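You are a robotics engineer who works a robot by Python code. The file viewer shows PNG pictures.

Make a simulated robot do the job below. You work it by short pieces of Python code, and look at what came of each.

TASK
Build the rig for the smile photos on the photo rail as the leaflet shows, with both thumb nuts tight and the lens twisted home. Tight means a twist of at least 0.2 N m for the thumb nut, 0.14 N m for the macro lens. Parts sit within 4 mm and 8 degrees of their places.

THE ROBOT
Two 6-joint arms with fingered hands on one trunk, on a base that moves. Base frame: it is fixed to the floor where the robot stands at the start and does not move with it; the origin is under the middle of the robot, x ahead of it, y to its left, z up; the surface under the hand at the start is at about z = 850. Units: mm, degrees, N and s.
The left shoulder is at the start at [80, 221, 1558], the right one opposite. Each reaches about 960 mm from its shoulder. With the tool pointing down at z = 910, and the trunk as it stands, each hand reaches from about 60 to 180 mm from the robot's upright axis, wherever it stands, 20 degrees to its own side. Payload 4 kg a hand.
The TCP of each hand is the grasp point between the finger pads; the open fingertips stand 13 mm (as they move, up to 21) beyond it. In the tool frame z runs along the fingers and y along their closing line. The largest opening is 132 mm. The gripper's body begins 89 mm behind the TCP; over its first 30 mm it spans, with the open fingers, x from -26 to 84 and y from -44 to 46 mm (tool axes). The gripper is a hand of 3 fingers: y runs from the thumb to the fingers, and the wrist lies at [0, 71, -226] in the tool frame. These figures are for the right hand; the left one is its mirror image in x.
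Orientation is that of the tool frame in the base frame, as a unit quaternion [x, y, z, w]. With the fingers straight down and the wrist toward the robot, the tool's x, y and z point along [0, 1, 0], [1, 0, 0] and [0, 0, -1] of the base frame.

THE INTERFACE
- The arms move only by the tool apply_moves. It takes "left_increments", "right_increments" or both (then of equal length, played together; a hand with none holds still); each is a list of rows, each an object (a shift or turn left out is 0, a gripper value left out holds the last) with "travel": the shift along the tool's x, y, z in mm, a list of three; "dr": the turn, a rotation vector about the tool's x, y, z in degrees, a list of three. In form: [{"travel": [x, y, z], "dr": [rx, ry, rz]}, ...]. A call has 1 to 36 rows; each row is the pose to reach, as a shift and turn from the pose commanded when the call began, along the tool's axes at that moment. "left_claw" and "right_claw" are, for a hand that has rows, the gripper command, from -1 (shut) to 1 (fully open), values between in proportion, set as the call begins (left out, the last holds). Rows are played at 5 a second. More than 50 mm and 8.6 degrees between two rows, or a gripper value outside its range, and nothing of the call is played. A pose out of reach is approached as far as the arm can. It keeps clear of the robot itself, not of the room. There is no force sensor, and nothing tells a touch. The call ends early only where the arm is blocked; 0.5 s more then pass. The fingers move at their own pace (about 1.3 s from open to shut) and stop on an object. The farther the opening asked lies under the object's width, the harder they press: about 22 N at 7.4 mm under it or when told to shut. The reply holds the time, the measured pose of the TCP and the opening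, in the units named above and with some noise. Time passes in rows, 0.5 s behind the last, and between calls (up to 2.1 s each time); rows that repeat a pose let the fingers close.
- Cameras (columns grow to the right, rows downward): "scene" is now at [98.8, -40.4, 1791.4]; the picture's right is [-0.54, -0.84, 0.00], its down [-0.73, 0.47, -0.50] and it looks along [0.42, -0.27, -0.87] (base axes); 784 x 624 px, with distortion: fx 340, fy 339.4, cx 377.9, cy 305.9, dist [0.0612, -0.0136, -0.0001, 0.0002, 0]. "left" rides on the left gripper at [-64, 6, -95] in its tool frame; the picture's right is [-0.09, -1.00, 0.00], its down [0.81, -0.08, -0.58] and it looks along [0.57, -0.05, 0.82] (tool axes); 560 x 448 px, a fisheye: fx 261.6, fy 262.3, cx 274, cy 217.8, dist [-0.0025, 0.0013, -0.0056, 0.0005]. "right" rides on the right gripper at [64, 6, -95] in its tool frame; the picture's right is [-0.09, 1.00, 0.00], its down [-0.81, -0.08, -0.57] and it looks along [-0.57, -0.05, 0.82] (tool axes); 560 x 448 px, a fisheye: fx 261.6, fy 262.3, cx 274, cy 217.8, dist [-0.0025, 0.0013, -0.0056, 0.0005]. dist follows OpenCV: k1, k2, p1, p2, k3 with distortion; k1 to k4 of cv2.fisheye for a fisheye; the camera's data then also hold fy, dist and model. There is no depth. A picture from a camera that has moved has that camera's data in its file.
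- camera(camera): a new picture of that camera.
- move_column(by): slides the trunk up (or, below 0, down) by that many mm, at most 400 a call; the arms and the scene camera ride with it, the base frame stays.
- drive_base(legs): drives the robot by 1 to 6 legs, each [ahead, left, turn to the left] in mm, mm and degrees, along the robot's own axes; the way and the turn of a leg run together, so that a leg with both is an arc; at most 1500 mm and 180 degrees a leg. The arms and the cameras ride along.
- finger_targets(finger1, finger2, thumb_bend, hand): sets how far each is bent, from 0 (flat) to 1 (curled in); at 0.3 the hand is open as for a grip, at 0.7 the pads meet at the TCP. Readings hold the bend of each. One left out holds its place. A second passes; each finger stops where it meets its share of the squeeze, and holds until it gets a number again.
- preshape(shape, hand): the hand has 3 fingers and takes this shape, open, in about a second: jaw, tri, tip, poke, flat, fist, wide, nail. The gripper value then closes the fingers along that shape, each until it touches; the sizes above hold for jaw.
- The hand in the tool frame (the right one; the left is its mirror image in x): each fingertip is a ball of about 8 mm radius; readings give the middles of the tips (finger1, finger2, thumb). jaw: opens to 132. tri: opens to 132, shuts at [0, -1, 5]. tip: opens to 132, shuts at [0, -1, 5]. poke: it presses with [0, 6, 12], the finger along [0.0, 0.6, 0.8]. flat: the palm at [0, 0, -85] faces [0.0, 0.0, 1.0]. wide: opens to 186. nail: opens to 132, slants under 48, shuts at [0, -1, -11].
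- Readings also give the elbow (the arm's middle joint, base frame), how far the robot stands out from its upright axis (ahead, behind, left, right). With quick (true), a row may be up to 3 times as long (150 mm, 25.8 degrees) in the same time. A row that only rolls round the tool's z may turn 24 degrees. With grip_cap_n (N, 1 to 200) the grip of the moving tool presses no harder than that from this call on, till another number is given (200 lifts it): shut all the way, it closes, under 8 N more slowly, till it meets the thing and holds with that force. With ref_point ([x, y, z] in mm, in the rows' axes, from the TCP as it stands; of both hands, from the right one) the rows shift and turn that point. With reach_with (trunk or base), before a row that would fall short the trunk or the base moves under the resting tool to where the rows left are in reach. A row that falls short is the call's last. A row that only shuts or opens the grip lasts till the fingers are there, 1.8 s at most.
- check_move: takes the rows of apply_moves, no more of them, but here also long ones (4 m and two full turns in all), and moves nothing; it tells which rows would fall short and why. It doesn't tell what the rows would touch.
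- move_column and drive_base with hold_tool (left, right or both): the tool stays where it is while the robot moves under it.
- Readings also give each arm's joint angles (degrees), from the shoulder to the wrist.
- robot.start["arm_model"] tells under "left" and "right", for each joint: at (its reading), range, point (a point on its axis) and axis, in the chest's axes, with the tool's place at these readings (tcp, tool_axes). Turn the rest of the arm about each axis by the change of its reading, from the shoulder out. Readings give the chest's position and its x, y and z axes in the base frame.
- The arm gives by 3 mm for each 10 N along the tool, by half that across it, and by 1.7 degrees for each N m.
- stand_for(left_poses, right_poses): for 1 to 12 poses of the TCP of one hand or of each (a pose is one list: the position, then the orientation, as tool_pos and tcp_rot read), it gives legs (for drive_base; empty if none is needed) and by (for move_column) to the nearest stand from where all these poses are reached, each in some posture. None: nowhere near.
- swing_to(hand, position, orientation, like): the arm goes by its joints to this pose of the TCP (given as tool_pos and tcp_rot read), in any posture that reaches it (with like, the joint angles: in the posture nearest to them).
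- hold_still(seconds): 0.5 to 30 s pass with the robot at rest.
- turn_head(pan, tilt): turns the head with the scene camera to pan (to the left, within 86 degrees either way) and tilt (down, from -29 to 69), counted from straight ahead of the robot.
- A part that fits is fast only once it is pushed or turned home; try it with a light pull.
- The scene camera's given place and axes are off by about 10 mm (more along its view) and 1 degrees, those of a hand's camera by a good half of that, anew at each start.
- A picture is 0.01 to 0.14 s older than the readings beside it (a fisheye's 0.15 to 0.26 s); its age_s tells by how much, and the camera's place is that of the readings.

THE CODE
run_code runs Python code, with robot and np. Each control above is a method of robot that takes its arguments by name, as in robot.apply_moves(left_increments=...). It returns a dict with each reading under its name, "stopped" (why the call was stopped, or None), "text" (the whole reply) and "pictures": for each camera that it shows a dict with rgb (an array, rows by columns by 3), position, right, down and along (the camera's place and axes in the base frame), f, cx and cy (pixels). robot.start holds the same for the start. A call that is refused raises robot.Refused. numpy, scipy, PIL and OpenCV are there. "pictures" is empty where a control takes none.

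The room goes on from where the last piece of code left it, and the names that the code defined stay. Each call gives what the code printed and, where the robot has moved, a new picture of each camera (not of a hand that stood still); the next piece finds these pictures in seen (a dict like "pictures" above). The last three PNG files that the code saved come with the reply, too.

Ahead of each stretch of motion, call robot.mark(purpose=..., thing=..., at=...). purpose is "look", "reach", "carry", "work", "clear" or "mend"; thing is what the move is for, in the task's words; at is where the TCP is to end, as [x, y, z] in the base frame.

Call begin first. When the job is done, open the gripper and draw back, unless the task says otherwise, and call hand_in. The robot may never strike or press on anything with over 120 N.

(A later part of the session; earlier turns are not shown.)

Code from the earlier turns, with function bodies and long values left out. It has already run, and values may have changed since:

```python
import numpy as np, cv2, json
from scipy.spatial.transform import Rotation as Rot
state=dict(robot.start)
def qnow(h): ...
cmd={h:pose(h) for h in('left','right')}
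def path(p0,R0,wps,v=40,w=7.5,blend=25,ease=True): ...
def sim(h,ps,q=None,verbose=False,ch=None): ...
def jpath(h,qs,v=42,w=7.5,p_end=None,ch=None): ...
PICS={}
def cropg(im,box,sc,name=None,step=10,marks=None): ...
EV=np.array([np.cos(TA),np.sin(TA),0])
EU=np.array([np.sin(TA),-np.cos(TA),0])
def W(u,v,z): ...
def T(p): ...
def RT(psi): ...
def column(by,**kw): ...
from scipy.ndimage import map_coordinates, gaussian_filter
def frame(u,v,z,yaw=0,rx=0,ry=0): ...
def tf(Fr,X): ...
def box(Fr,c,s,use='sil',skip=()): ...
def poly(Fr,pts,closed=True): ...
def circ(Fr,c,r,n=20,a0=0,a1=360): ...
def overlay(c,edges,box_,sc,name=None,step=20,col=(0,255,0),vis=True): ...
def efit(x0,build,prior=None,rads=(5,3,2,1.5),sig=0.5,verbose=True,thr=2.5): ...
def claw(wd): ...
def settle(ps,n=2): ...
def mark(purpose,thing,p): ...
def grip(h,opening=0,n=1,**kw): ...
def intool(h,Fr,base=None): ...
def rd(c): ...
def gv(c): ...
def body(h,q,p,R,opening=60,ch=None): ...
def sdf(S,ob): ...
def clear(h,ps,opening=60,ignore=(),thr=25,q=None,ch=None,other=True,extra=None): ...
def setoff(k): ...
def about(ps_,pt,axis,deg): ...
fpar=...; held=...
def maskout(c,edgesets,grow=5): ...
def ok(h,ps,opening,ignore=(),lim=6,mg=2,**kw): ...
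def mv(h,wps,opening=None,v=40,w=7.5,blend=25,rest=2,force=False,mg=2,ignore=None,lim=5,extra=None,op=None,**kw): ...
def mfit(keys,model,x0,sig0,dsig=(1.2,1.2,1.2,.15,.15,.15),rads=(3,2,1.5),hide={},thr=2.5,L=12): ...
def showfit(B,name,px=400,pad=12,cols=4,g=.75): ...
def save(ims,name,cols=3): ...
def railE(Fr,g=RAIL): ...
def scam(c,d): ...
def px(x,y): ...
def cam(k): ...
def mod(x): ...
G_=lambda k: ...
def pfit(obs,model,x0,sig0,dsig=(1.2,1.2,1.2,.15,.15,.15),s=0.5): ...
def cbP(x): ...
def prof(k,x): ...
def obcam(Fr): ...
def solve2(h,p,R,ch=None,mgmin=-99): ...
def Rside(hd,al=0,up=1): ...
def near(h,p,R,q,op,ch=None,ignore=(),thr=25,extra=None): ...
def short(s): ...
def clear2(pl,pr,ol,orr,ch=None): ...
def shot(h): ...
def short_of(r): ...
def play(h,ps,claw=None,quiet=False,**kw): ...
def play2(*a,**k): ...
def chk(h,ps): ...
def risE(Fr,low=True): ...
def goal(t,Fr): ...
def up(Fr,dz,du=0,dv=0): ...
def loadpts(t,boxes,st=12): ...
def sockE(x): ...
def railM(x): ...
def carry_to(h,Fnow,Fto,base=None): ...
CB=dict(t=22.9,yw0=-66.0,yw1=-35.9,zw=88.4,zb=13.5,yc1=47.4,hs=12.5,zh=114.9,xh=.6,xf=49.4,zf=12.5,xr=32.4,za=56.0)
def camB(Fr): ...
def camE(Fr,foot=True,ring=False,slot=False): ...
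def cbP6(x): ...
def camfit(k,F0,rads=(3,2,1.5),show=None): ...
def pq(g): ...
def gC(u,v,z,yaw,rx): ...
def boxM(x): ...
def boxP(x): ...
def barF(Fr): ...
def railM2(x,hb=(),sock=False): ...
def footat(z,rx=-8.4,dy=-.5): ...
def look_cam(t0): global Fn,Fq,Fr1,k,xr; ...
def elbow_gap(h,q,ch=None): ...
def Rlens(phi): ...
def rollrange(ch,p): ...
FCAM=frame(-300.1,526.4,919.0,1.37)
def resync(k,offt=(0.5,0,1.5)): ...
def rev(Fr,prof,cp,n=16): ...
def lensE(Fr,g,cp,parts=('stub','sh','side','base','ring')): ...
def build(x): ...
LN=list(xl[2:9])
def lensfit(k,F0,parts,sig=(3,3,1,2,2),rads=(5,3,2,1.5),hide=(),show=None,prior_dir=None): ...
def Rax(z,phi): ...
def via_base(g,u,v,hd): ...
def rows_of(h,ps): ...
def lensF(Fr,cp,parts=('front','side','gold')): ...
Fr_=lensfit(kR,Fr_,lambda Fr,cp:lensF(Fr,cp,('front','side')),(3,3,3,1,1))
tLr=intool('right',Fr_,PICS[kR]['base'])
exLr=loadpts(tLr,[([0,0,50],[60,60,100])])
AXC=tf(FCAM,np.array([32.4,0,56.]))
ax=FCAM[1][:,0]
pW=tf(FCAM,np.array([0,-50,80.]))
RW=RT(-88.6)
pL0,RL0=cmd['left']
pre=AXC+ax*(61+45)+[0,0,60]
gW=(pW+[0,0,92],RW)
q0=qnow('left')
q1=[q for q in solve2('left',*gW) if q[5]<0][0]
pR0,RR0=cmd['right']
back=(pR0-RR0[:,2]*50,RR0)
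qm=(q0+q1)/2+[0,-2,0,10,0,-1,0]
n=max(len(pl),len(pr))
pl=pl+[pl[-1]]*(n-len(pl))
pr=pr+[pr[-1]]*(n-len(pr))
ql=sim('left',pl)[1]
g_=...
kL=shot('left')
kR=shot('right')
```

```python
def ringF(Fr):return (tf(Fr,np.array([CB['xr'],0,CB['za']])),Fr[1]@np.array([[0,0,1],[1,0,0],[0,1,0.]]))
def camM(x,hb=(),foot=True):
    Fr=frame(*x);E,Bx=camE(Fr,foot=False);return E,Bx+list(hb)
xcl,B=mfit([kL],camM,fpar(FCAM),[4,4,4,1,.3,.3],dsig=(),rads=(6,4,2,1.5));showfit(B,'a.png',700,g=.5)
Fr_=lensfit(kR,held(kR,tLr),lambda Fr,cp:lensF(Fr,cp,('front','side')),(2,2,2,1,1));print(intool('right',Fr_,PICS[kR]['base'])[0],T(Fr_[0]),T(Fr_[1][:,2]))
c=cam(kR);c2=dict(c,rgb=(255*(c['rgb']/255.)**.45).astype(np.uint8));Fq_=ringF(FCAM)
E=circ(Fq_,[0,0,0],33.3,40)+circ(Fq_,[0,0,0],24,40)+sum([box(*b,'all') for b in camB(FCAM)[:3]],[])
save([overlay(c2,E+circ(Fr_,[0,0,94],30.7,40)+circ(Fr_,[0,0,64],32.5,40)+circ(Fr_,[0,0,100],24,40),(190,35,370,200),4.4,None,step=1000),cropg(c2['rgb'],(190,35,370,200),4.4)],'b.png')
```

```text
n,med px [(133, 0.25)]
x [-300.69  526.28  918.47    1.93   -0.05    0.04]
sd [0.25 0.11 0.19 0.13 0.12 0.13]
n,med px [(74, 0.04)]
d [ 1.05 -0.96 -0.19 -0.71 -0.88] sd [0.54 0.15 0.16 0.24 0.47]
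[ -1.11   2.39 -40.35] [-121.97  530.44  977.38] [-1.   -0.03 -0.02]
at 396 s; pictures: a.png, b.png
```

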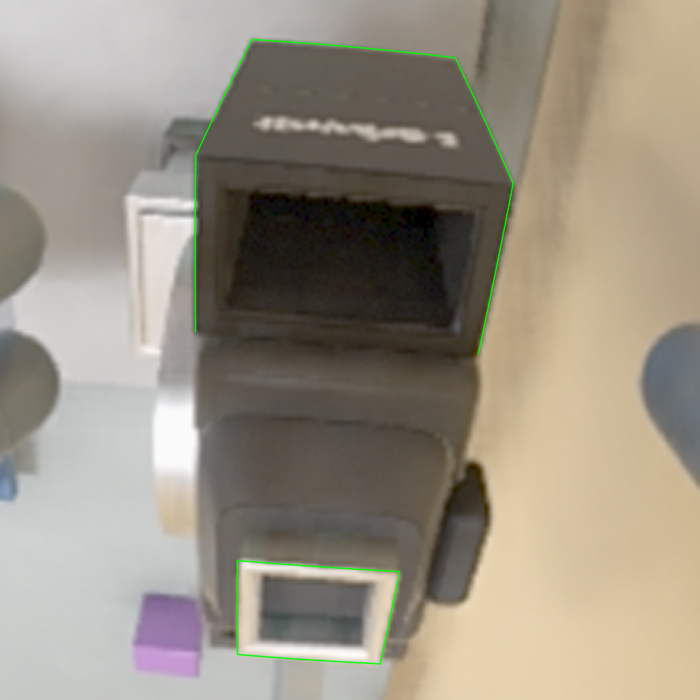

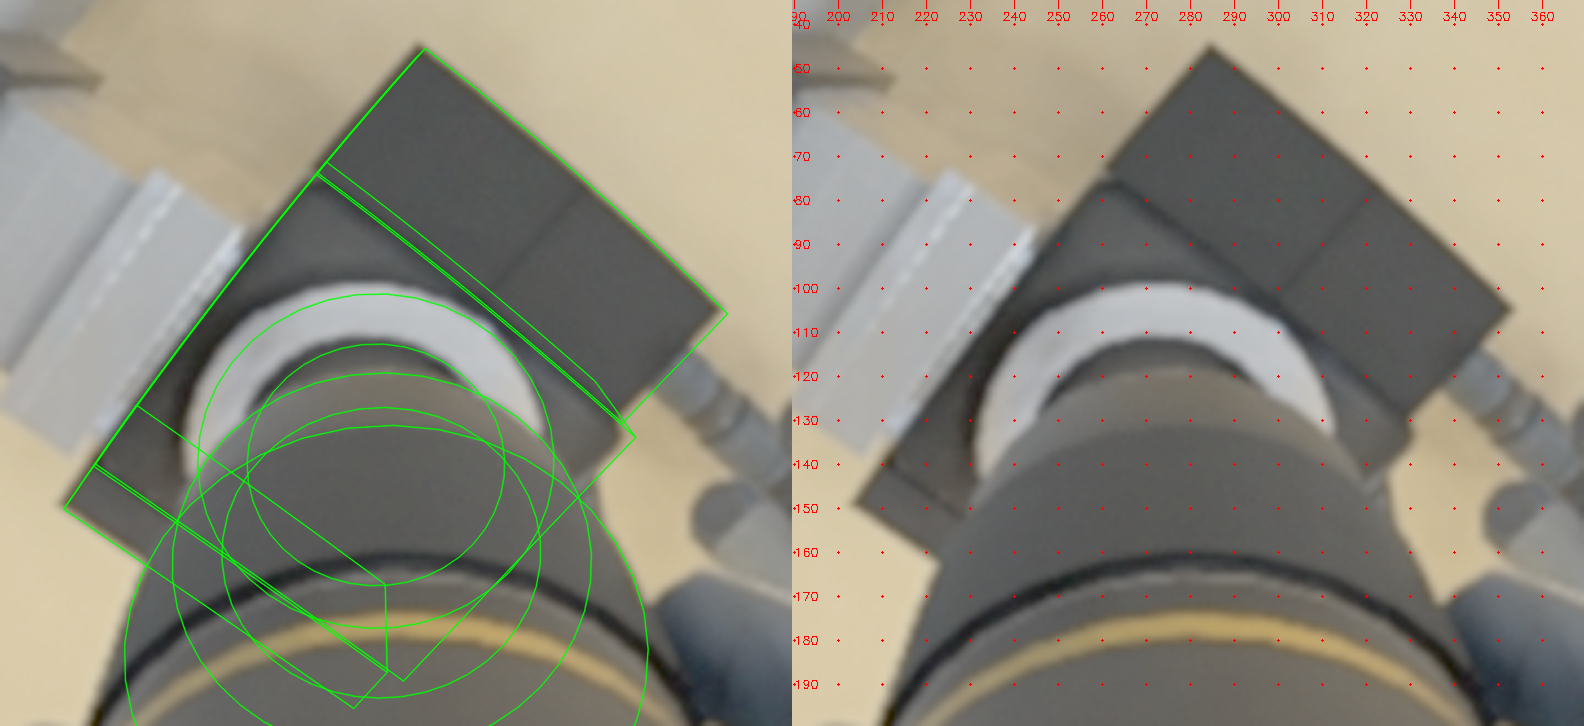

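```python
Fcl=frame(*xcl);off=setoff(kL);pW=tf(Fcl,np.array([0.3,-50,79.]))
mark('reach','camera body',pW)
mv('left',[(pW+off,RT(xcl[3]-90))],v=16,rest=1,opening=66)
grip('left',0,4,grip_cap_n=16)
kL=shot('left');kR0=kR;kR=shot('right')
xcl,B=mfit([kL],camM,xcl,[4,4,4,1,1,1],dsig=(),rads=(6,4,2,1.5));showfit(B,'a.png',700,g=.5)
def fitring(kR,Fc,Fl,show=None):
    c=cam(kR);cp=c['position'];hide=[circ(Fl,[0,0,94],30.7,24)+circ(Fl,[0,0,64],32.5,24)+circ(Fl,[0,0,28],32.5,24)+circ(Fl,[0,0,0],30.7,24)]
    def m(x):
        Fr=frame(*x[:6]);Fq_=ringF(Fr);Fq_=(Fq_[0]+Fq_[1]@np.array([x[6],x[7],0]),Fq_[1]);g=CB;t=g['t']
        return circ(Fq_,[0,0,0],x[8],36)+circ(Fq_,[0,0,0],x[9],30)+poly(Fr,[[t,-38,g['zb']],[t,-66,g['zb']],[t,-66,g['zw']],[t,-42,g['zw']]],False)+poly(Fr,[[t,30,g['zb']],[t,47.4,g['zb']],[t,47.4,g['zw']]],False),[]
    cm=maskout(c,hide,3);x0=np.r_[fpar(Fc),RG];S=np.array([3,3,3,.5,.5,.3]+RGS)
    x,sd=efit(x0,lambda x:[(cm,m(x)[0])],lambda x:(x-x0)/S,rads=(4,3,2,1.5));print(x.round(2),sd.round(2))
    if show:showfit([(cm,m(x)[0])],show,800,g=.45)
    Fq_=ringF(frame(*x[:6]));return (Fq_[0]+Fq_[1]@np.array([x[6],x[7],0]),Fq_[1]),x
RG=[0,0,33.3,24.3];RGS=[1,1,.5,.5]
Fl=held(kR,tLr);Fl=lensfit(kR,Fl,lambda Fr,cp:lensF(Fr,cp,('front','side','rear')),(2,2,2,1,1),rads=(3,2,1.5),show='c.png');print(intool('right',Fl,PICS[kR]['base'])[0])
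Fring0,_=fitring(kR0,FCAM,Fr_);Fring,xg=fitring(kR,FCAM,Fl,'b.png');print(T(Fring0[0]),T(Fring[0]),'stub in ring frame',(Fring[1].T@(tf(Fl,np.array([0,0,100.]))-Fring[0])).round(2),np.degrees(Fring[1].T@Fl[1][:,2])[:2].round(2))
```

```text
left t 397.2 T [-297.15  475.53  994.4 ] d [ 0.12  0.65 -4.76] w 64.9 mg 9.7
left t 399.1 pos [546.7 129.7 994.6] d_cmd [ 1.57  0.37 -4.56] rot_err [-0.24 -0.08 -0.14] w 42.7 stopped None q [   4.3  -21.4    0.   128.3  -40.5 -100.6 -103.4]
   T [-298.13  476.26  994.6 ] tips [[-12.1, 28.1, 5.4], [11.7, 29.4, 4.8], [-0.6, -29.5, 2.5]]
L136
R137
n,med px [(114, 0.19)]
x [-300.05  526.88  917.42    1.68   -0.19   -0.21]
sd [0.3  0.1  0.11 0.2  0.13 0.15]
n,med px [(101, 0.11)]
d [ 0.66 -1.05 -0.46 -1.18 -0.95] sd [0.52 0.14 0.15 0.15 0.36]
[ -0.79   2.64 -40.61]
n,med px [(117, 0.06)]
[-299.55  526.1   917.41    2.02    0.02    0.2    -0.19   -1.04   33.37   24.15] [0.4  0.14 0.15 0.35 0.11 0.28 0.22 0.23 0.19 0.22]
n,med px [(102, 0.07)]
[-298.81  526.78  916.96    1.95   -0.04    0.18   -0.11   -0.95   33.4    24.21] [0.42 0.15 0.16 0.37 0.12 0.29 0.26 0.24 0.21 0.25]
[-266.97  527.04  972.26] [-266.26  527.81  971.9 ] stub in ring frame [-2.3   2.17 44.21] [ 0.23 -1.92]
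at 399 s; pictures: scene, left, a.png, c.png, b.png
```

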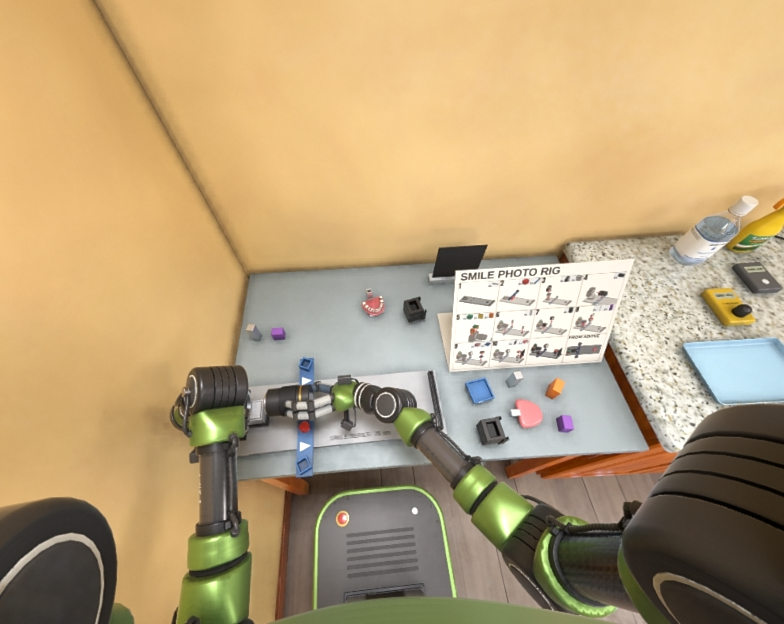

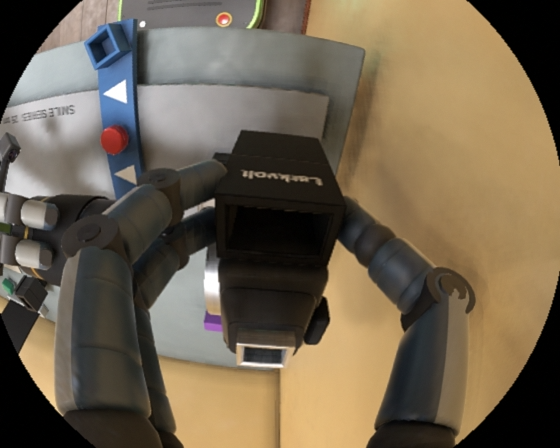

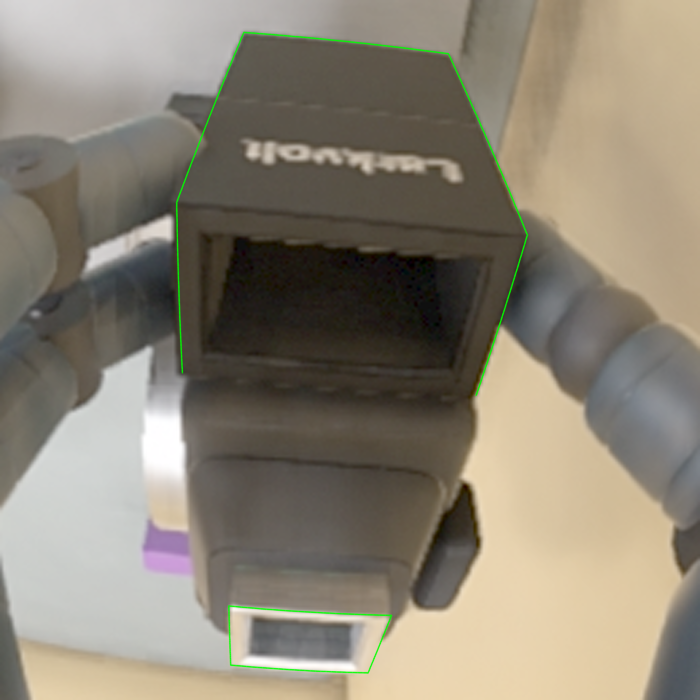

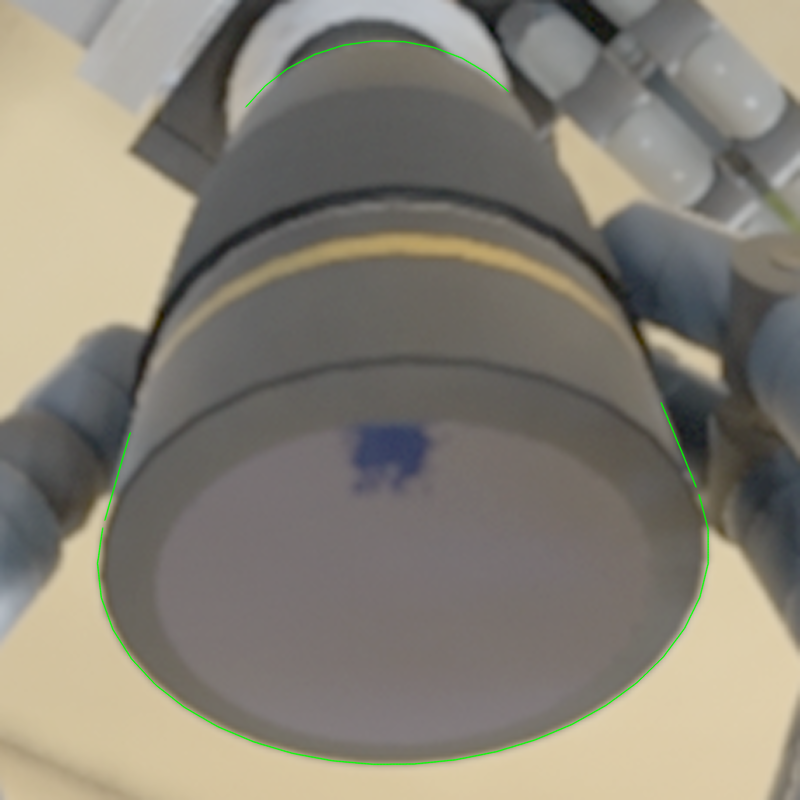

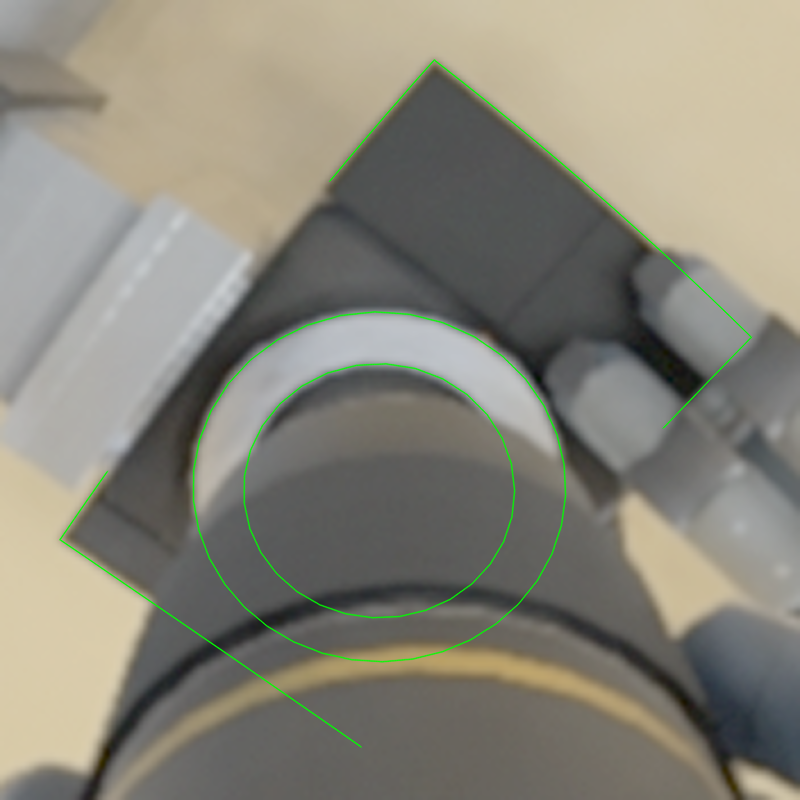

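```python
def lensF2(Fr,cp):
    rs,H,rb,zb,rf,z1,z2=LN;l=Fr[1].T@(cp-Fr[0]);a=np.degrees(np.arctan2(l[1],l[0]))
    return lensF(Fr,cp,('front','side','rear'))+circ(Fr,[0,0,0],rb,10,a-50,a+50)+circ(Fr,[0,0,z2],rf,10,a-48,a+48)+rev(Fr,[(rf,45,62)],cp)
Fl=lensfit(kR,Fl,lensF2,(2,2,2,1,1),rads=(2,1.5,1),show='c.png');tLr=intool('right',Fl,PICS[kR]['base']);print(tLr[0],tLr[1][:,2])
def lensat(Fring,Fl,gap,dy=0,dz=0):
    z=-Fring[1][:,2];z0=Fl[1][:,2];v=np.cross(z0,z);Q=Rot.from_rotvec(v/max(np.linalg.norm(v),1e-9)*np.arcsin(np.linalg.norm(v))).as_matrix()
    return (tf(Fring,np.array([dy,dz,gap+100.])),Q@Fl[1])
def rel_lens(Fring,Fl):print('stub in ring frame',(Fring[1].T@(tf(Fl,np.array([0,0,100.]))-Fring[0])).round(2),'axis',np.degrees(Fring[1].T@Fl[1][:,2])[:2].round(2))
rel_lens(Fring,Fl)
g_=carry_to('right',Fl,lensat(Fring,Fl,9));mark('carry','macro lens',carry_to('right',Fl,lensat(Fring,Fl,-6))[0])
mv('right',[g_],v=12,rest=2)
kR=shot('right');kL=shot('left')
Fl=lensfit(kR,held(kR,tLr),lensF2,(1,1,1,.5,.5),rads=(2,1.5,1));RG=[-.15,-1,33.4,24.2];RGS=[.3,.3,.1,.1]
Fring,xg=fitring(kR,frame(*xg[:6]),Fl,'b.png');rel_lens(Fring,Fl)
xcl,B=mfit([kL],camM,xcl,[4,4,4,1,1,1],dsig=(),rads=(3,2,1.5));Fq_=ringF(frame(*xcl));Fq_=(Fq_[0]+Fq_[1]@np.array([-.15,-1,0]),Fq_[1])
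Fl2=(Fq_[0]+Fq_[1]@(Fring[1].T@(Fl[0]-Fring[0])),Fq_[1]@Fring[1].T@Fl[1]);c2=dict(cam(kL),rgb=G_(kL))
save([overlay(c2,circ(Fq_,[0,0,0],33.4,48)+circ(Fl2,[0,0,100],23,48)+circ(Fl2,[0,0,94],30.7,48),(150,220,240,335),8,None,step=1000),cropg(c2['rgb'],(150,220,240,335),8)],'a.png')
```

```text
n,med px [(182, 0.1)]
d [0.1  0.08 0.09 0.23 0.06] sd [0.06 0.06 0.05 0.09 0.05]
[ -0.85   2.52 -40.52] [ 0.02 -0.01  1.  ]
stub in ring frame [-2.21  2.53 44.1 ] axis [ 0.2  -1.69]
right t 401.1 T [-196.92  533.42  971.  ] d [-0.06  2.49 -1.8 ] w 57.5 mg 53.4
R138
L139
n,med px [(178, 0.06)]
d [ 0.15 -0.04  0.08  0.03  0.05] sd [0.05 0.05 0.05 0.07 0.05]
n,med px [(98, 0.12)]
[-299.13  526.77  917.71    2.3     0.42    0.13    0.03   -0.5    33.31   24.2 ] [0.37 0.13 0.15 0.39 0.1  0.29 0.19 0.14 0.09 0.1 ]
stub in ring frame [ 1.54 -0.62 10.19] axis [0.5  0.03]
n,med px [(113, 0.17)]
x [-300.26  526.9   917.39    1.81   -0.18   -0.21]
sd [0.3  0.1  0.11 0.2  0.13 0.15]
at 401 s; pictures: scene, right, c.png, b.png, a.png
```

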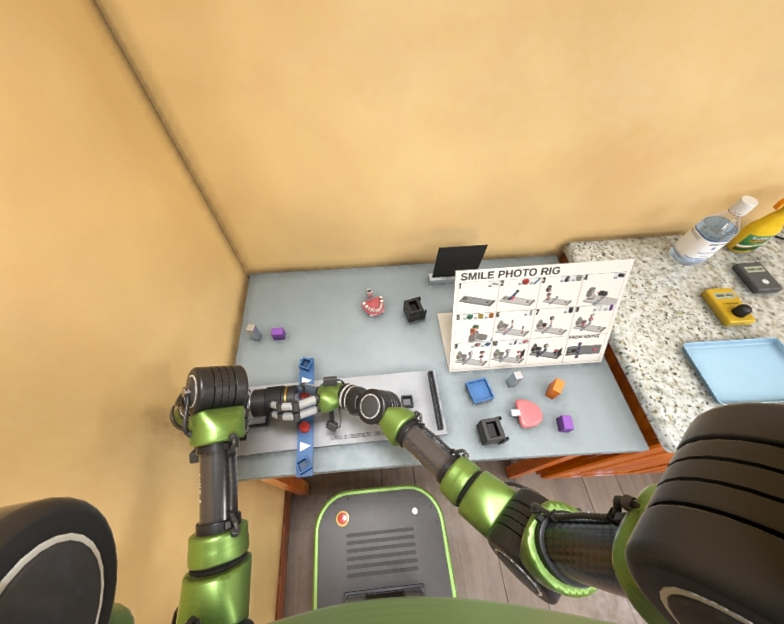

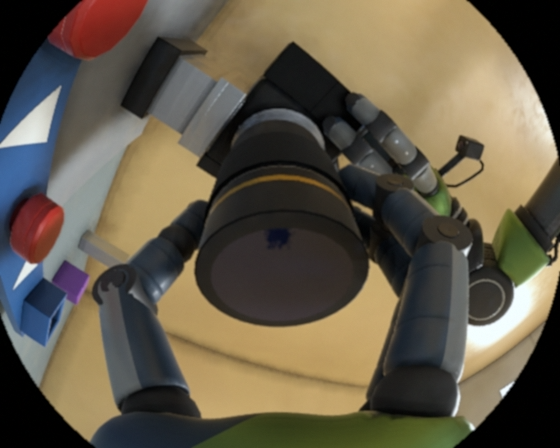

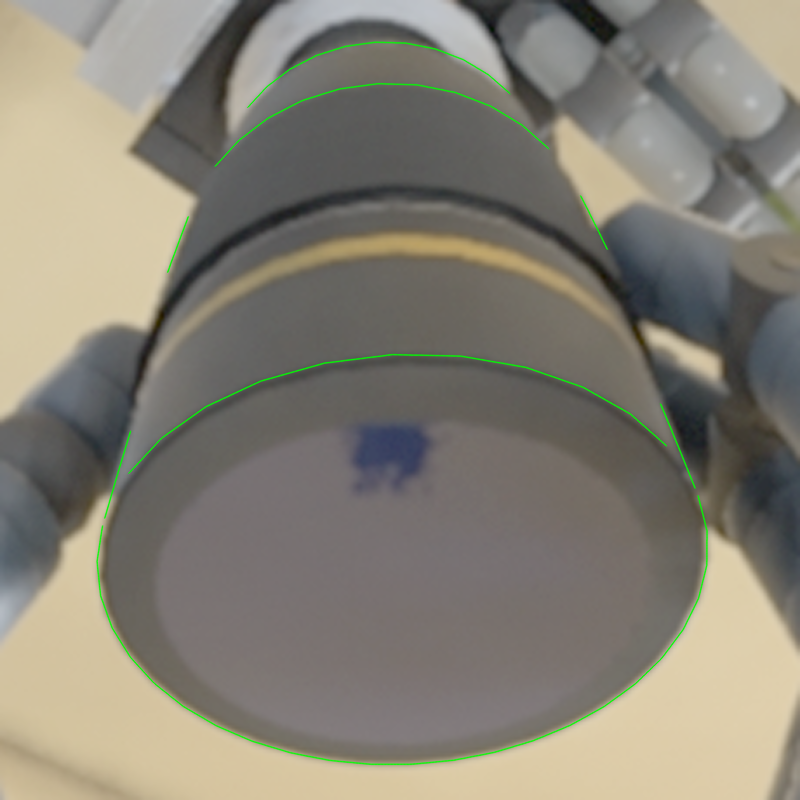

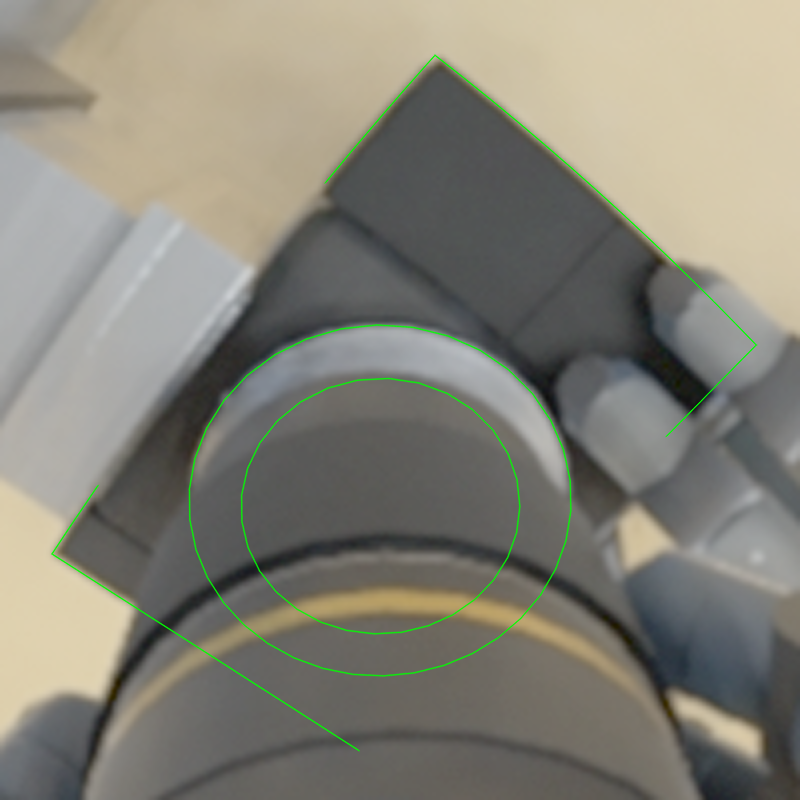

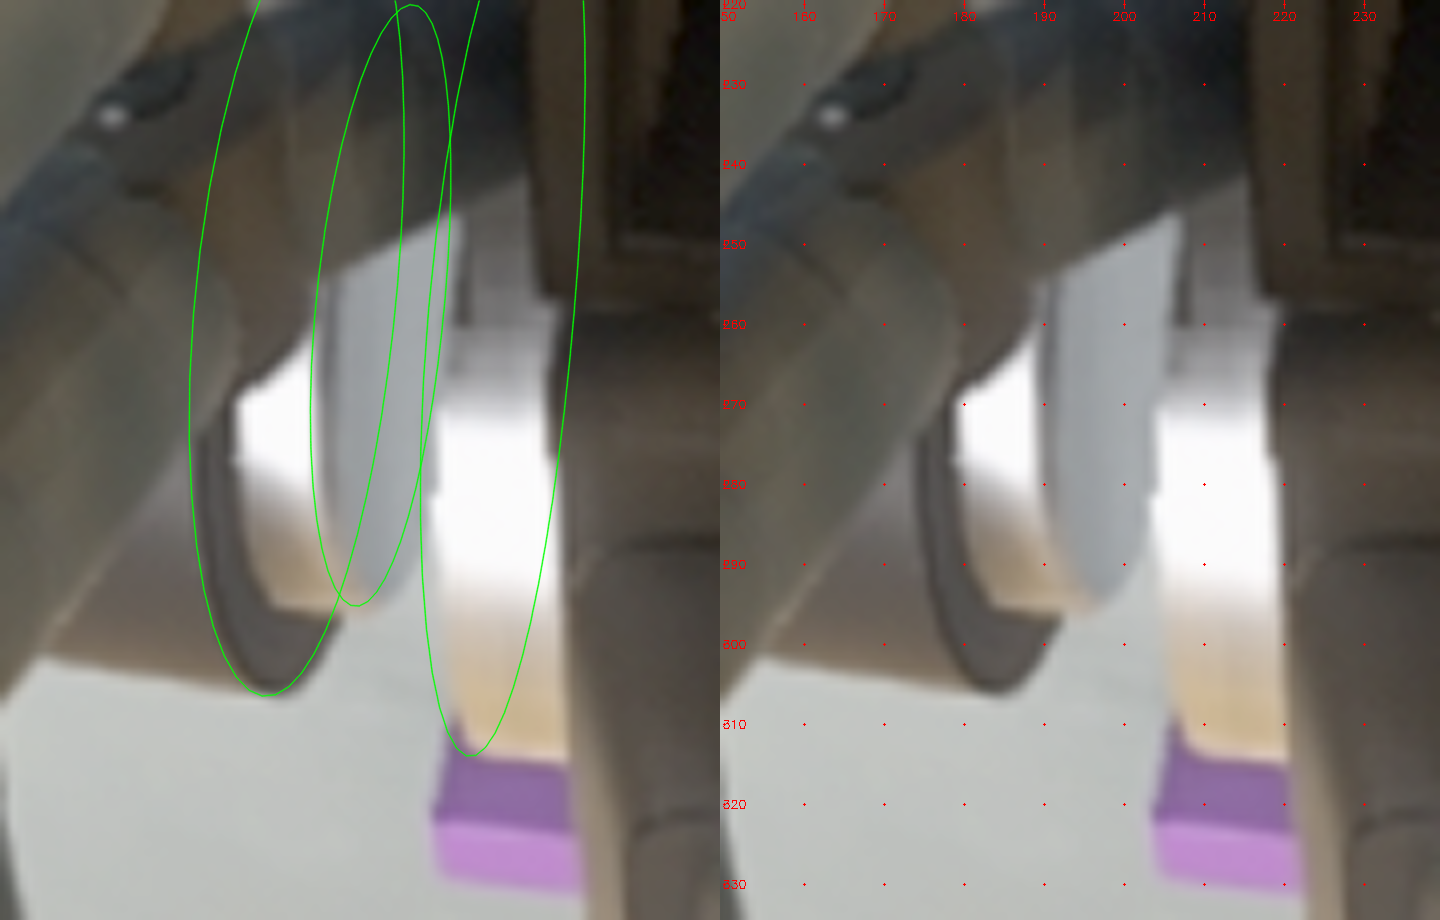

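```python
def look_lens(show=True):
    global kR,kL,Fl,Fring,xg,xcl
    kR=shot('right');kL=shot('left')
    Fl=lensfit(kR,held(kR,tLr),lensF2,(1,1,1,.7,.7),rads=(3,2,1.5,1));t=intool('right',Fl,PICS[kR]['base']);print('in hand',t[0].round(2),np.degrees(t[1][:2,2]).round(2))
    Fring,xg=fitring(kR,frame(*xg[:6]),Fl);rel_lens(Fring,Fl)
    xcl,B=mfit([kL],camM,xcl,[4,4,4,1,1,1],dsig=(),rads=(3,2,1.5));Fq_=ringF(frame(*xcl));Fq_=(Fq_[0]+Fq_[1]@np.array([-.1,-.8,-.6]),Fq_[1])
    Fl2=(Fq_[0]+Fq_[1]@(Fring[1].T@(Fl[0]-Fring[0])),Fq_[1]@Fring[1].T@Fl[1]);c2=dict(cam(kL),rgb=G_(kL))
    if show:save([overlay(c2,circ(Fq_,[0,0,0],33.4,48)+circ(Fl2,[0,0,100],23,48)+circ(Fl2,[0,0,94],30.7,48),(160,220,240,335),7,None,step=1000),cropg(c2['rgb'],(160,220,240,335),7)],'a.png')
    return t
g_=carry_to('right',Fl,lensat(Fring,Fl,2.0,-.3,-.1));g_=(g_[0],cmd['right'][1]);mv('right',[g_],v=6,rest=2);t_=look_lens()
```

```text
right t 402.3 T [-205.22  529.88  971.3 ] d [-0.23  0.58 -2.05] w 57.5 mg 52.8
R140
L141
n,med px [(156, 0.06)]
d [ 0.15 -0.05  0.06  0.    0.01] sd [0.06 0.05 0.05 0.1  0.05]
in hand [ -1.     2.5  -40.46] [ 1.25 -0.6 ]
n,med px [(98, 0.13)]
[-298.99  526.77  916.64    2.97    0.39    0.27   -0.29   -0.59   33.35   24.2 ] [0.33 0.12 0.15 0.32 0.1  0.27 0.18 0.15 0.09 0.1 ]
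stub in ring frame [-0.54  1.59  1.6 ] axis [1.22 0.11]
n,med px [(112, 0.17)]
x [-300.22  526.85  917.36    1.77   -0.22   -0.21]
sd [0.3  0.1  0.11 0.19 0.13 0.15]
at 402 s; pictures: scene, right, a.png
```

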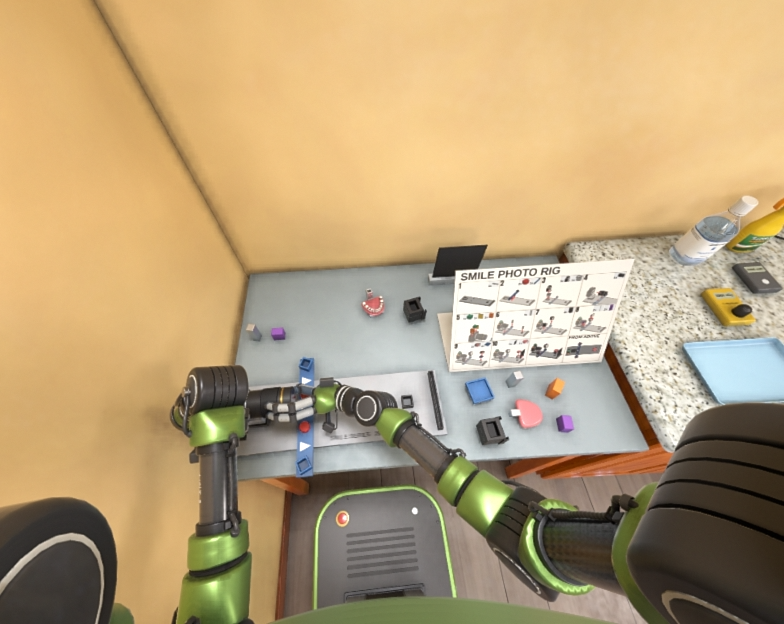

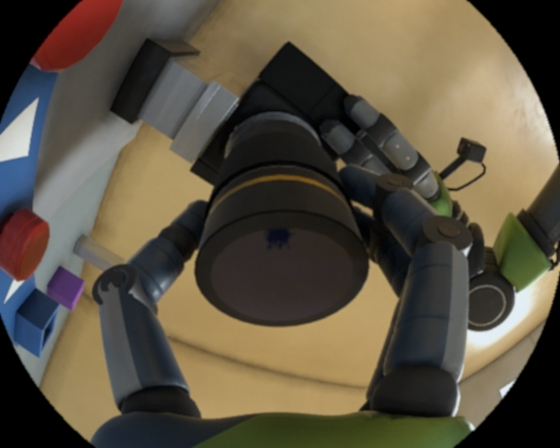

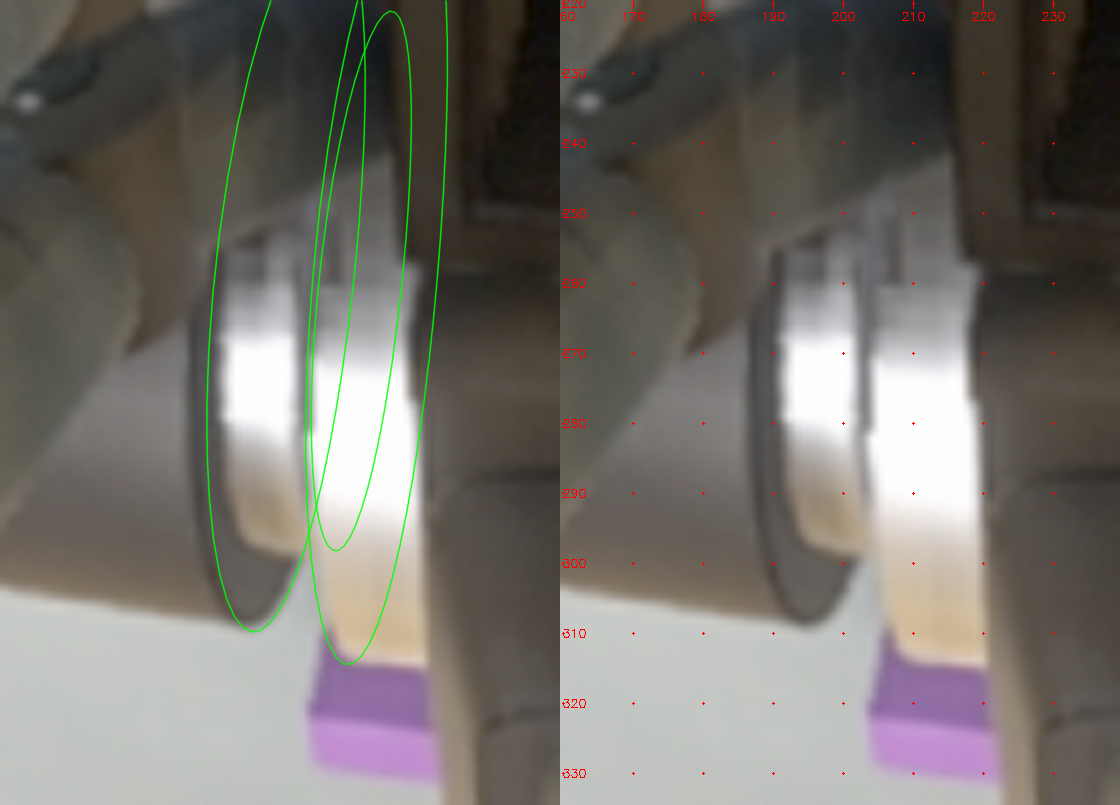

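```python
def fitring(kR,Fc,Fl,show=None,S0=(3,3,3,.12,.12,.12)):
    c=cam(kR);hide=[circ(Fl,[0,0,94],30.7,24)+circ(Fl,[0,0,64],32.5,24)+circ(Fl,[0,0,28],32.5,24)+circ(Fl,[0,0,0],30.7,24)]
    def m(x):
        Fr=frame(*x[:6]);Fq_=ringF(Fr);Fq_=(Fq_[0]+Fq_[1]@np.array([RG[0],RG[1],0]),Fq_[1]);g=CB;t=g['t']
        return circ(Fq_,[0,0,0],33.4,36,150,330)+circ(Fq_,[0,0,0],24.2,30)+poly(Fr,[[t,-38,g['zb']],[t,-66,g['zb']],[t,-66,62]],False)+poly(Fr,[[t,30,g['zb']],[t,47.4,g['zb']],[t,47.4,g['zw']]],False),[]
    cm=maskout(c,hide,3);x0=np.r_[fpar(Fc)[:3],1.85,0,0];S=np.array(S0)
    x,sd=efit(x0,lambda x:[(cm,m(x)[0])],lambda x:(x-x0)/S,rads=(4,3,2,1.5));print(x.round(2),sd.round(2))
    if show:showfit([(cm,m(x)[0]+lensF2(Fl,c['position']))],show,900,g=.45)
    Fq_=ringF(frame(*x[:6]));return (Fq_[0]+Fq_[1]@np.array([RG[0],RG[1],0]),Fq_[1]),x
RG=[-.15,-1.0]
for kk in('R137','R138','R140'):
    Fl_=held(kk,t_);Fg,xg=fitring(kk,frame(*xg[:6]),Fl_,'b.png');rel_lens(Fg,Fl_)
c2=dict(cam(kR),rgb=(255*(PICS[kR]['rgb']/255.)**.45).astype(np.uint8))
save([overlay(c2,circ(Fg,[0,0,0],33.4,48)+circ(Fl_,[0,0,94],30.7,48),(215,100,335,180),7,None,step=1000),cropg(c2['rgb'],(215,100,335,180),7)],'a.png',1)
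```

```text
n,med px [(89, 0.09)]
[-298.89  526.88  916.92    1.9    -0.     -0.01] [0.36 0.1  0.09 0.11 0.08 0.12]
stub in ring frame [-2.03  2.47 44.31] axis [ 0.17 -1.49]
n,med px [(81, 0.17)]
[-296.07  527.12  917.52    1.83    0.24   -0.03] [0.45 0.1  0.11 0.12 0.08 0.12]
stub in ring frame [ 1.6  -0.1   7.29] axis [0.02 0.15]
n,med px [(89, 0.15)]
[-296.77  527.26  916.47    1.83    0.25   -0.05] [0.39 0.09 0.1  0.12 0.08 0.12]
stub in ring frame [-0.56  1.98 -0.32] axis [0.08 0.43]
at 402 s; pictures: b.png, a.png
```

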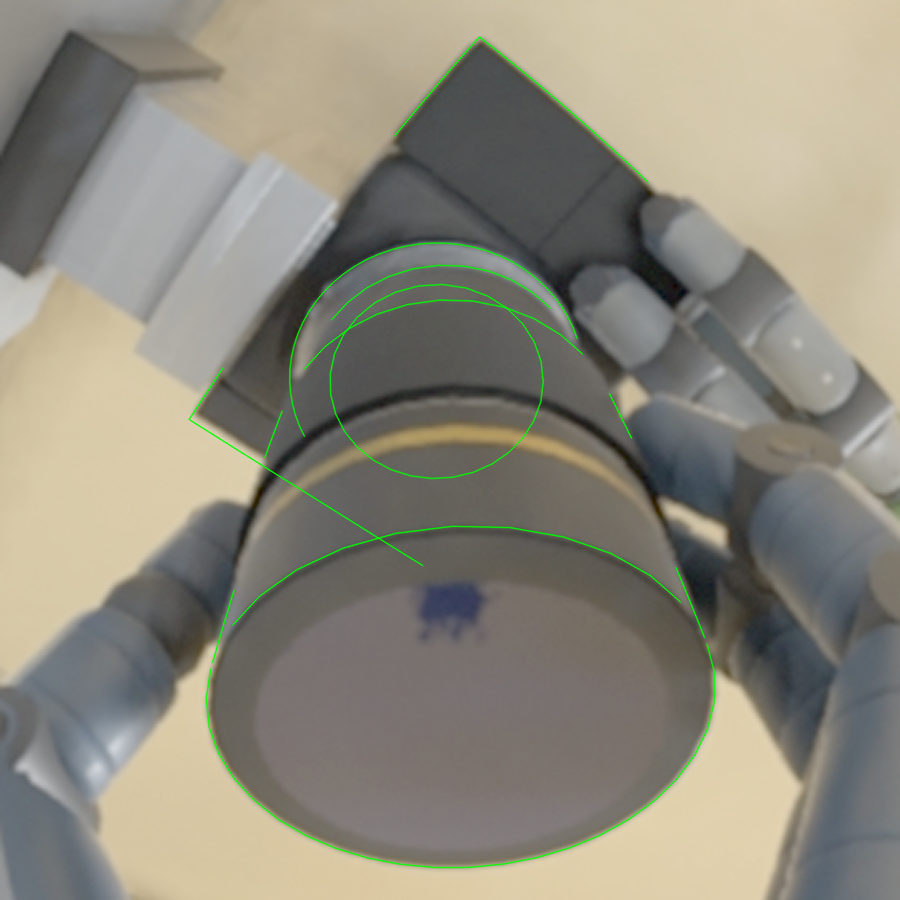

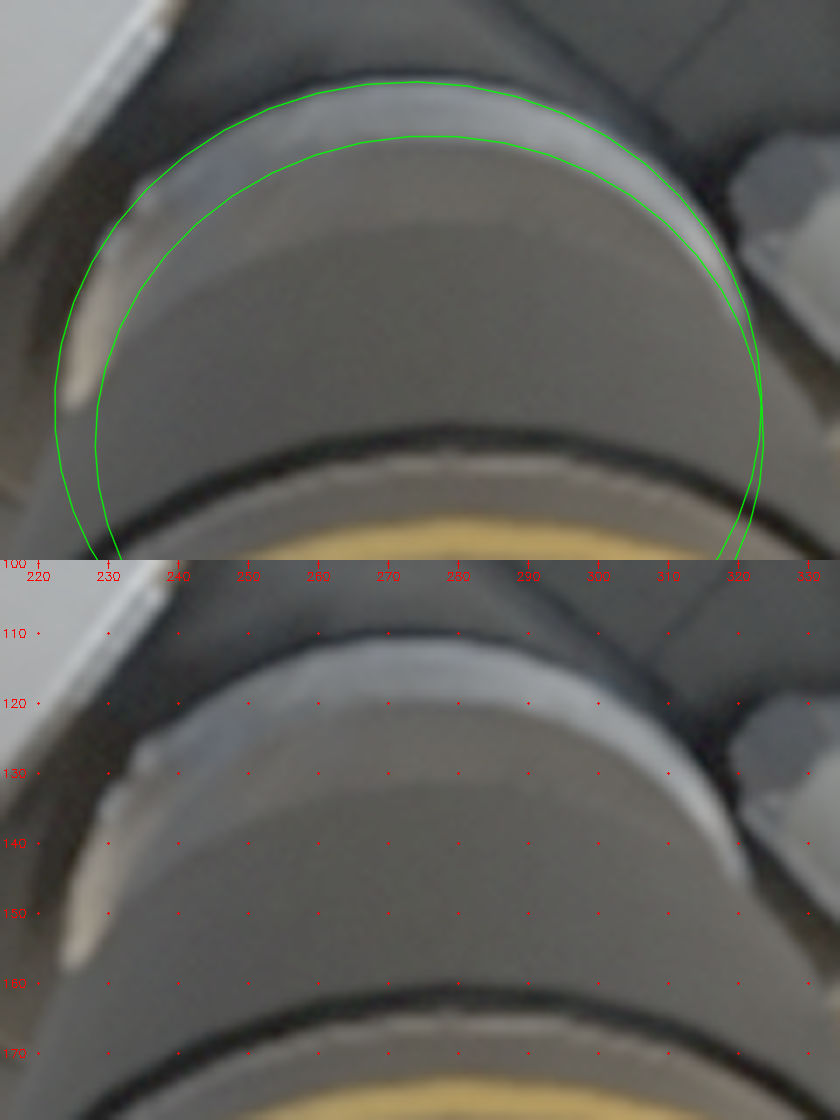

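```python
axr=Fg[1][:,2];b0=cmd['right'];d=Fg[1]@np.array([.8,-1.3,0])
mv('right',[(b0[0]+d-axr*1,b0[1]),(b0[0]+d-axr*7,b0[1])],v=2.5,blend=.2,rest=2);t_=look_lens()
```

```text
right t 403.8 T [-213.19  530.35  968.7 ] d [-1.18  0.47 -3.35] w 57.5 mg 54.0
R142
L143
n,med px [(152, 0.06)]
d [ 0.25 -0.05  0.07  0.04 -0.09] sd [0.06 0.05 0.05 0.09 0.05]
in hand [ -1.1    2.47 -40.45] [ 1.33 -0.53]
n,med px [(88, 0.19)]
[-296.72  527.22  915.21    1.82    0.28   -0.04] [0.41 0.1  0.11 0.12 0.09 0.12]
stub in ring frame [ 0.09  0.6  -7.56] axis [-0.05  0.42]
n,med px [(110, 0.15)]
x [-300.26  526.91  917.36    1.8    -0.21   -0.22]
sd [0.3  0.1  0.11 0.19 0.13 0.15]
at 404 s; pictures: scene, right, a.png
```

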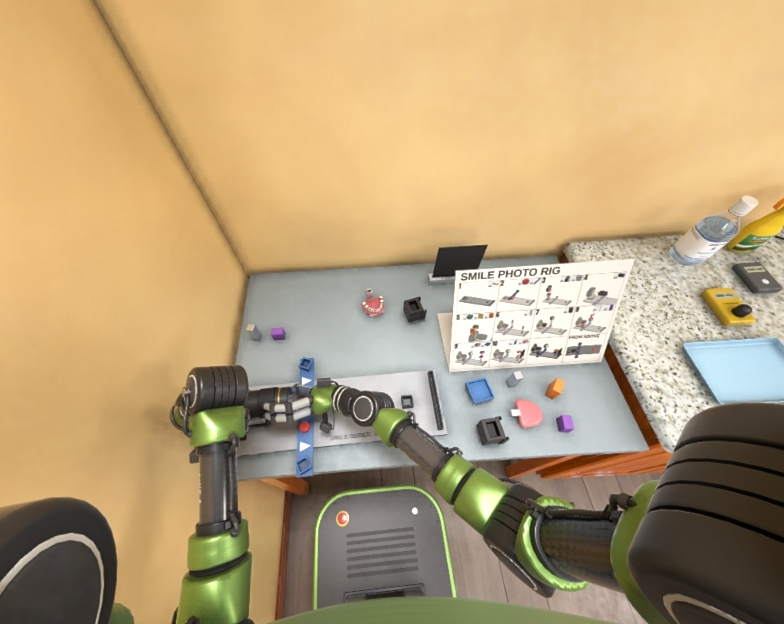

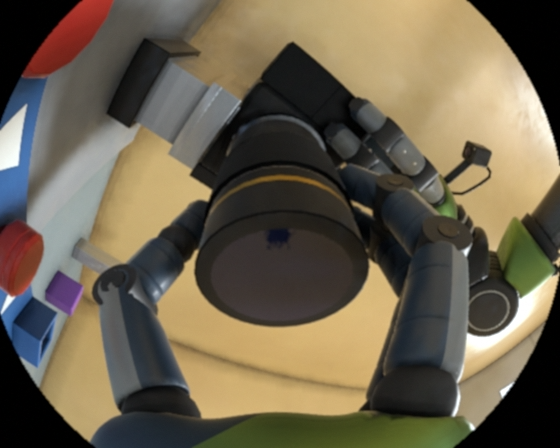

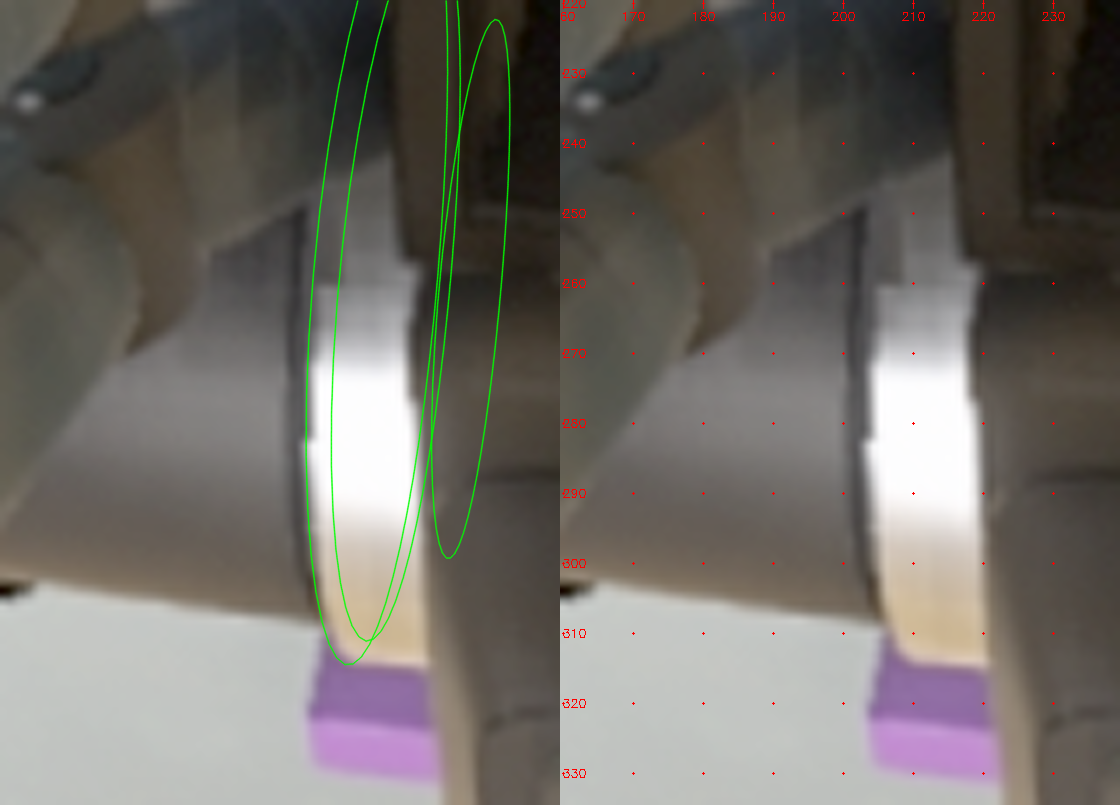

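```python
tLr=t_;PHI=[-45.]
AXD=np.cos(np.radians(1.8))*EU+np.sin(np.radians(1.8))*EV
def twistps(deg,adv=0,w=6,dy=0,dz=0,base=None):
    p,R=base or cmd['right'];piv=p+R@(tLr[0]+tLr[1][:,2]*90);n=max(2,int(np.ceil(abs(deg)/w))+1);out=[]
    for i in range(1,n+1):
        s=i/n;s=s*s*(3-2*s)*.35+s*.65;q=about((p,R),piv,-AXD,deg*s);out.append((q[0]-AXD*adv*s+W(0,dy,dz)*s,q[1]))
    return out
def gap_px(kL):
    g=PICS[kL]['rgb'].astype(float).mean(2)[272:282,185:225].mean(0);d=np.diff(gaussian_filter(g,.5));i=np.argmax(d);j=np.argmin(d[:i-1][-12:])+max(0,i-1-12)
    f=lambda i:185+i+.5+.5*(d[i-1]-d[i+1])/(d[i-1]-2*d[i]+d[i+1]);return round(f(j),2),round(f(i),2)
def lag(k):
    c=PICS[k];p,R=rd(c);pg,Rg=gv(c);return [round(float(Rot.from_matrix(R_@c['cmd'][1].T).as_rotvec(degrees=True)@AXD),2) for R_ in(R,Rg)]
def look2():
    global kR,kL,xcl
    kR=shot('right');kL=shot('left');Fl=lensfit(kR,held(kR,tLr),lensF2,(1,1,1,.7,.7),rads=(3,2,1.5,1));t=intool('right',Fl,PICS[kR]['base']);print('in hand',t[0].round(2),np.degrees(t[1][:2,2]).round(2),state['right_fingertips'])
    xcl,B=mfit([kL],camM,xcl,[4,4,4,1,1,1],dsig=(),rads=(3,2,1.5));hb=[(b[0],b[1],np.array(b[2])+2) for b in camB(frame(*xcl))]+[(Fl,[0,0,30],[90,90,170])]
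    xr_,_=mfit([kL],lambda x:railM2(x,hb),[-72.3,532.4,865.6,1.5,0,0],[4,4,4,.7,.3,.3],dsig=(),rads=(3,2,1.5),L=10)
    F_=frame(*xr_);print('camera on rail',(F_[1].T@(frame(*xcl)[0]-F_[0])).round(2),Rot.from_matrix(F_[1].T@frame(*xcl)[1]).as_rotvec(degrees=True).round(2))
    print('gap px',gap_px(kL),'lag',lag(kR));save([cropg(G_(kL),(170,230,240,325),6)],'a.png');return t
print(gap_px(kL),lag(kR));look2()
mark('work','macro lens',cmd['right'][0]-AXD*4)
b0=cmd['right'];ps=[(b0[0]-AXD*2,b0[1]),(b0[0]-AXD*4,b0[1])];ps+=twistps(30,0,base=ps[-1]);play('right',settle(ps,2),-1,grip_cap_n=11);PHI[0]+=30
t_=look2()
```

```text
(np.float64(200.33), np.float64(204.24)) [0.2, 0.21]
R144
L145
n,med px [(151, 0.06)]
d [ 0.   -0.    0.   -0.    0.01] sd [0.06 0.05 0.05 0.09 0.05]
in hand [ -1.1    2.47 -40.45] [ 1.32 -0.53] [[11.7, 37.4, 5.5], [-11.9, 38.0, 5.1], [0.2, -35.6, 3.1]]
n,med px [(110, 0.16)]
x [-300.26  526.9   917.36    1.8    -0.21   -0.22]
sd [0.3  0.1  0.11 0.2  0.13 0.15]
n,med px [(212, 0.2)]
x [-72.82 532.92 864.65   1.47  -0.05   0.26]
sd [0.11 0.15 0.53 0.05 0.19 0.21]
camera on rail [-227.76   -0.23   51.66] [-0.16 -0.48  0.33]
gap px (np.float64(200.33), np.float64(204.25)) lag [0.2, 0.21]
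right t 405.9 pos [571.1  32.3 968.7] d_cmd [ 1.2  -2.8  -2.78] rot_err [-0.17 -0.18 -0.54] w 57.6 stopped None q [-39.2  -2.9   0.   80.3  47.3 -41.8 -83.5]
R146
L147
n,med px [(160, 0.07)]
d [ 0.57  0.06 -0.13 -0.22 -0.4 ] sd [0.08 0.05 0.05 0.09 0.06]
in hand [ -1.59   2.17 -40.57] [ 1.78 -0.55] [[11.7, 37.4, 5.5], [-11.9, 38.0, 5.1], [0.9, -37.1, 4.8]]
n,med px [(110, 0.15)]
x [-300.58  526.61  917.23    2.29   -0.26   -0.03]
sd [0.3  0.1  0.11 0.19 0.13 0.15]
n,med px [(198, 0.15)]
x [-72.34 532.27 864.31   1.32  -0.03   0.36]
sd [0.11 0.13 0.57 0.05 0.21 0.21]
camera on rail [-228.63   -0.44   51.48] [-0.22 -0.39  0.97]
gap px (np.float64(202.42), np.float64(205.25)) lag [0.22, 0.39]
at 406 s; pictures: scene, right, a.png
```

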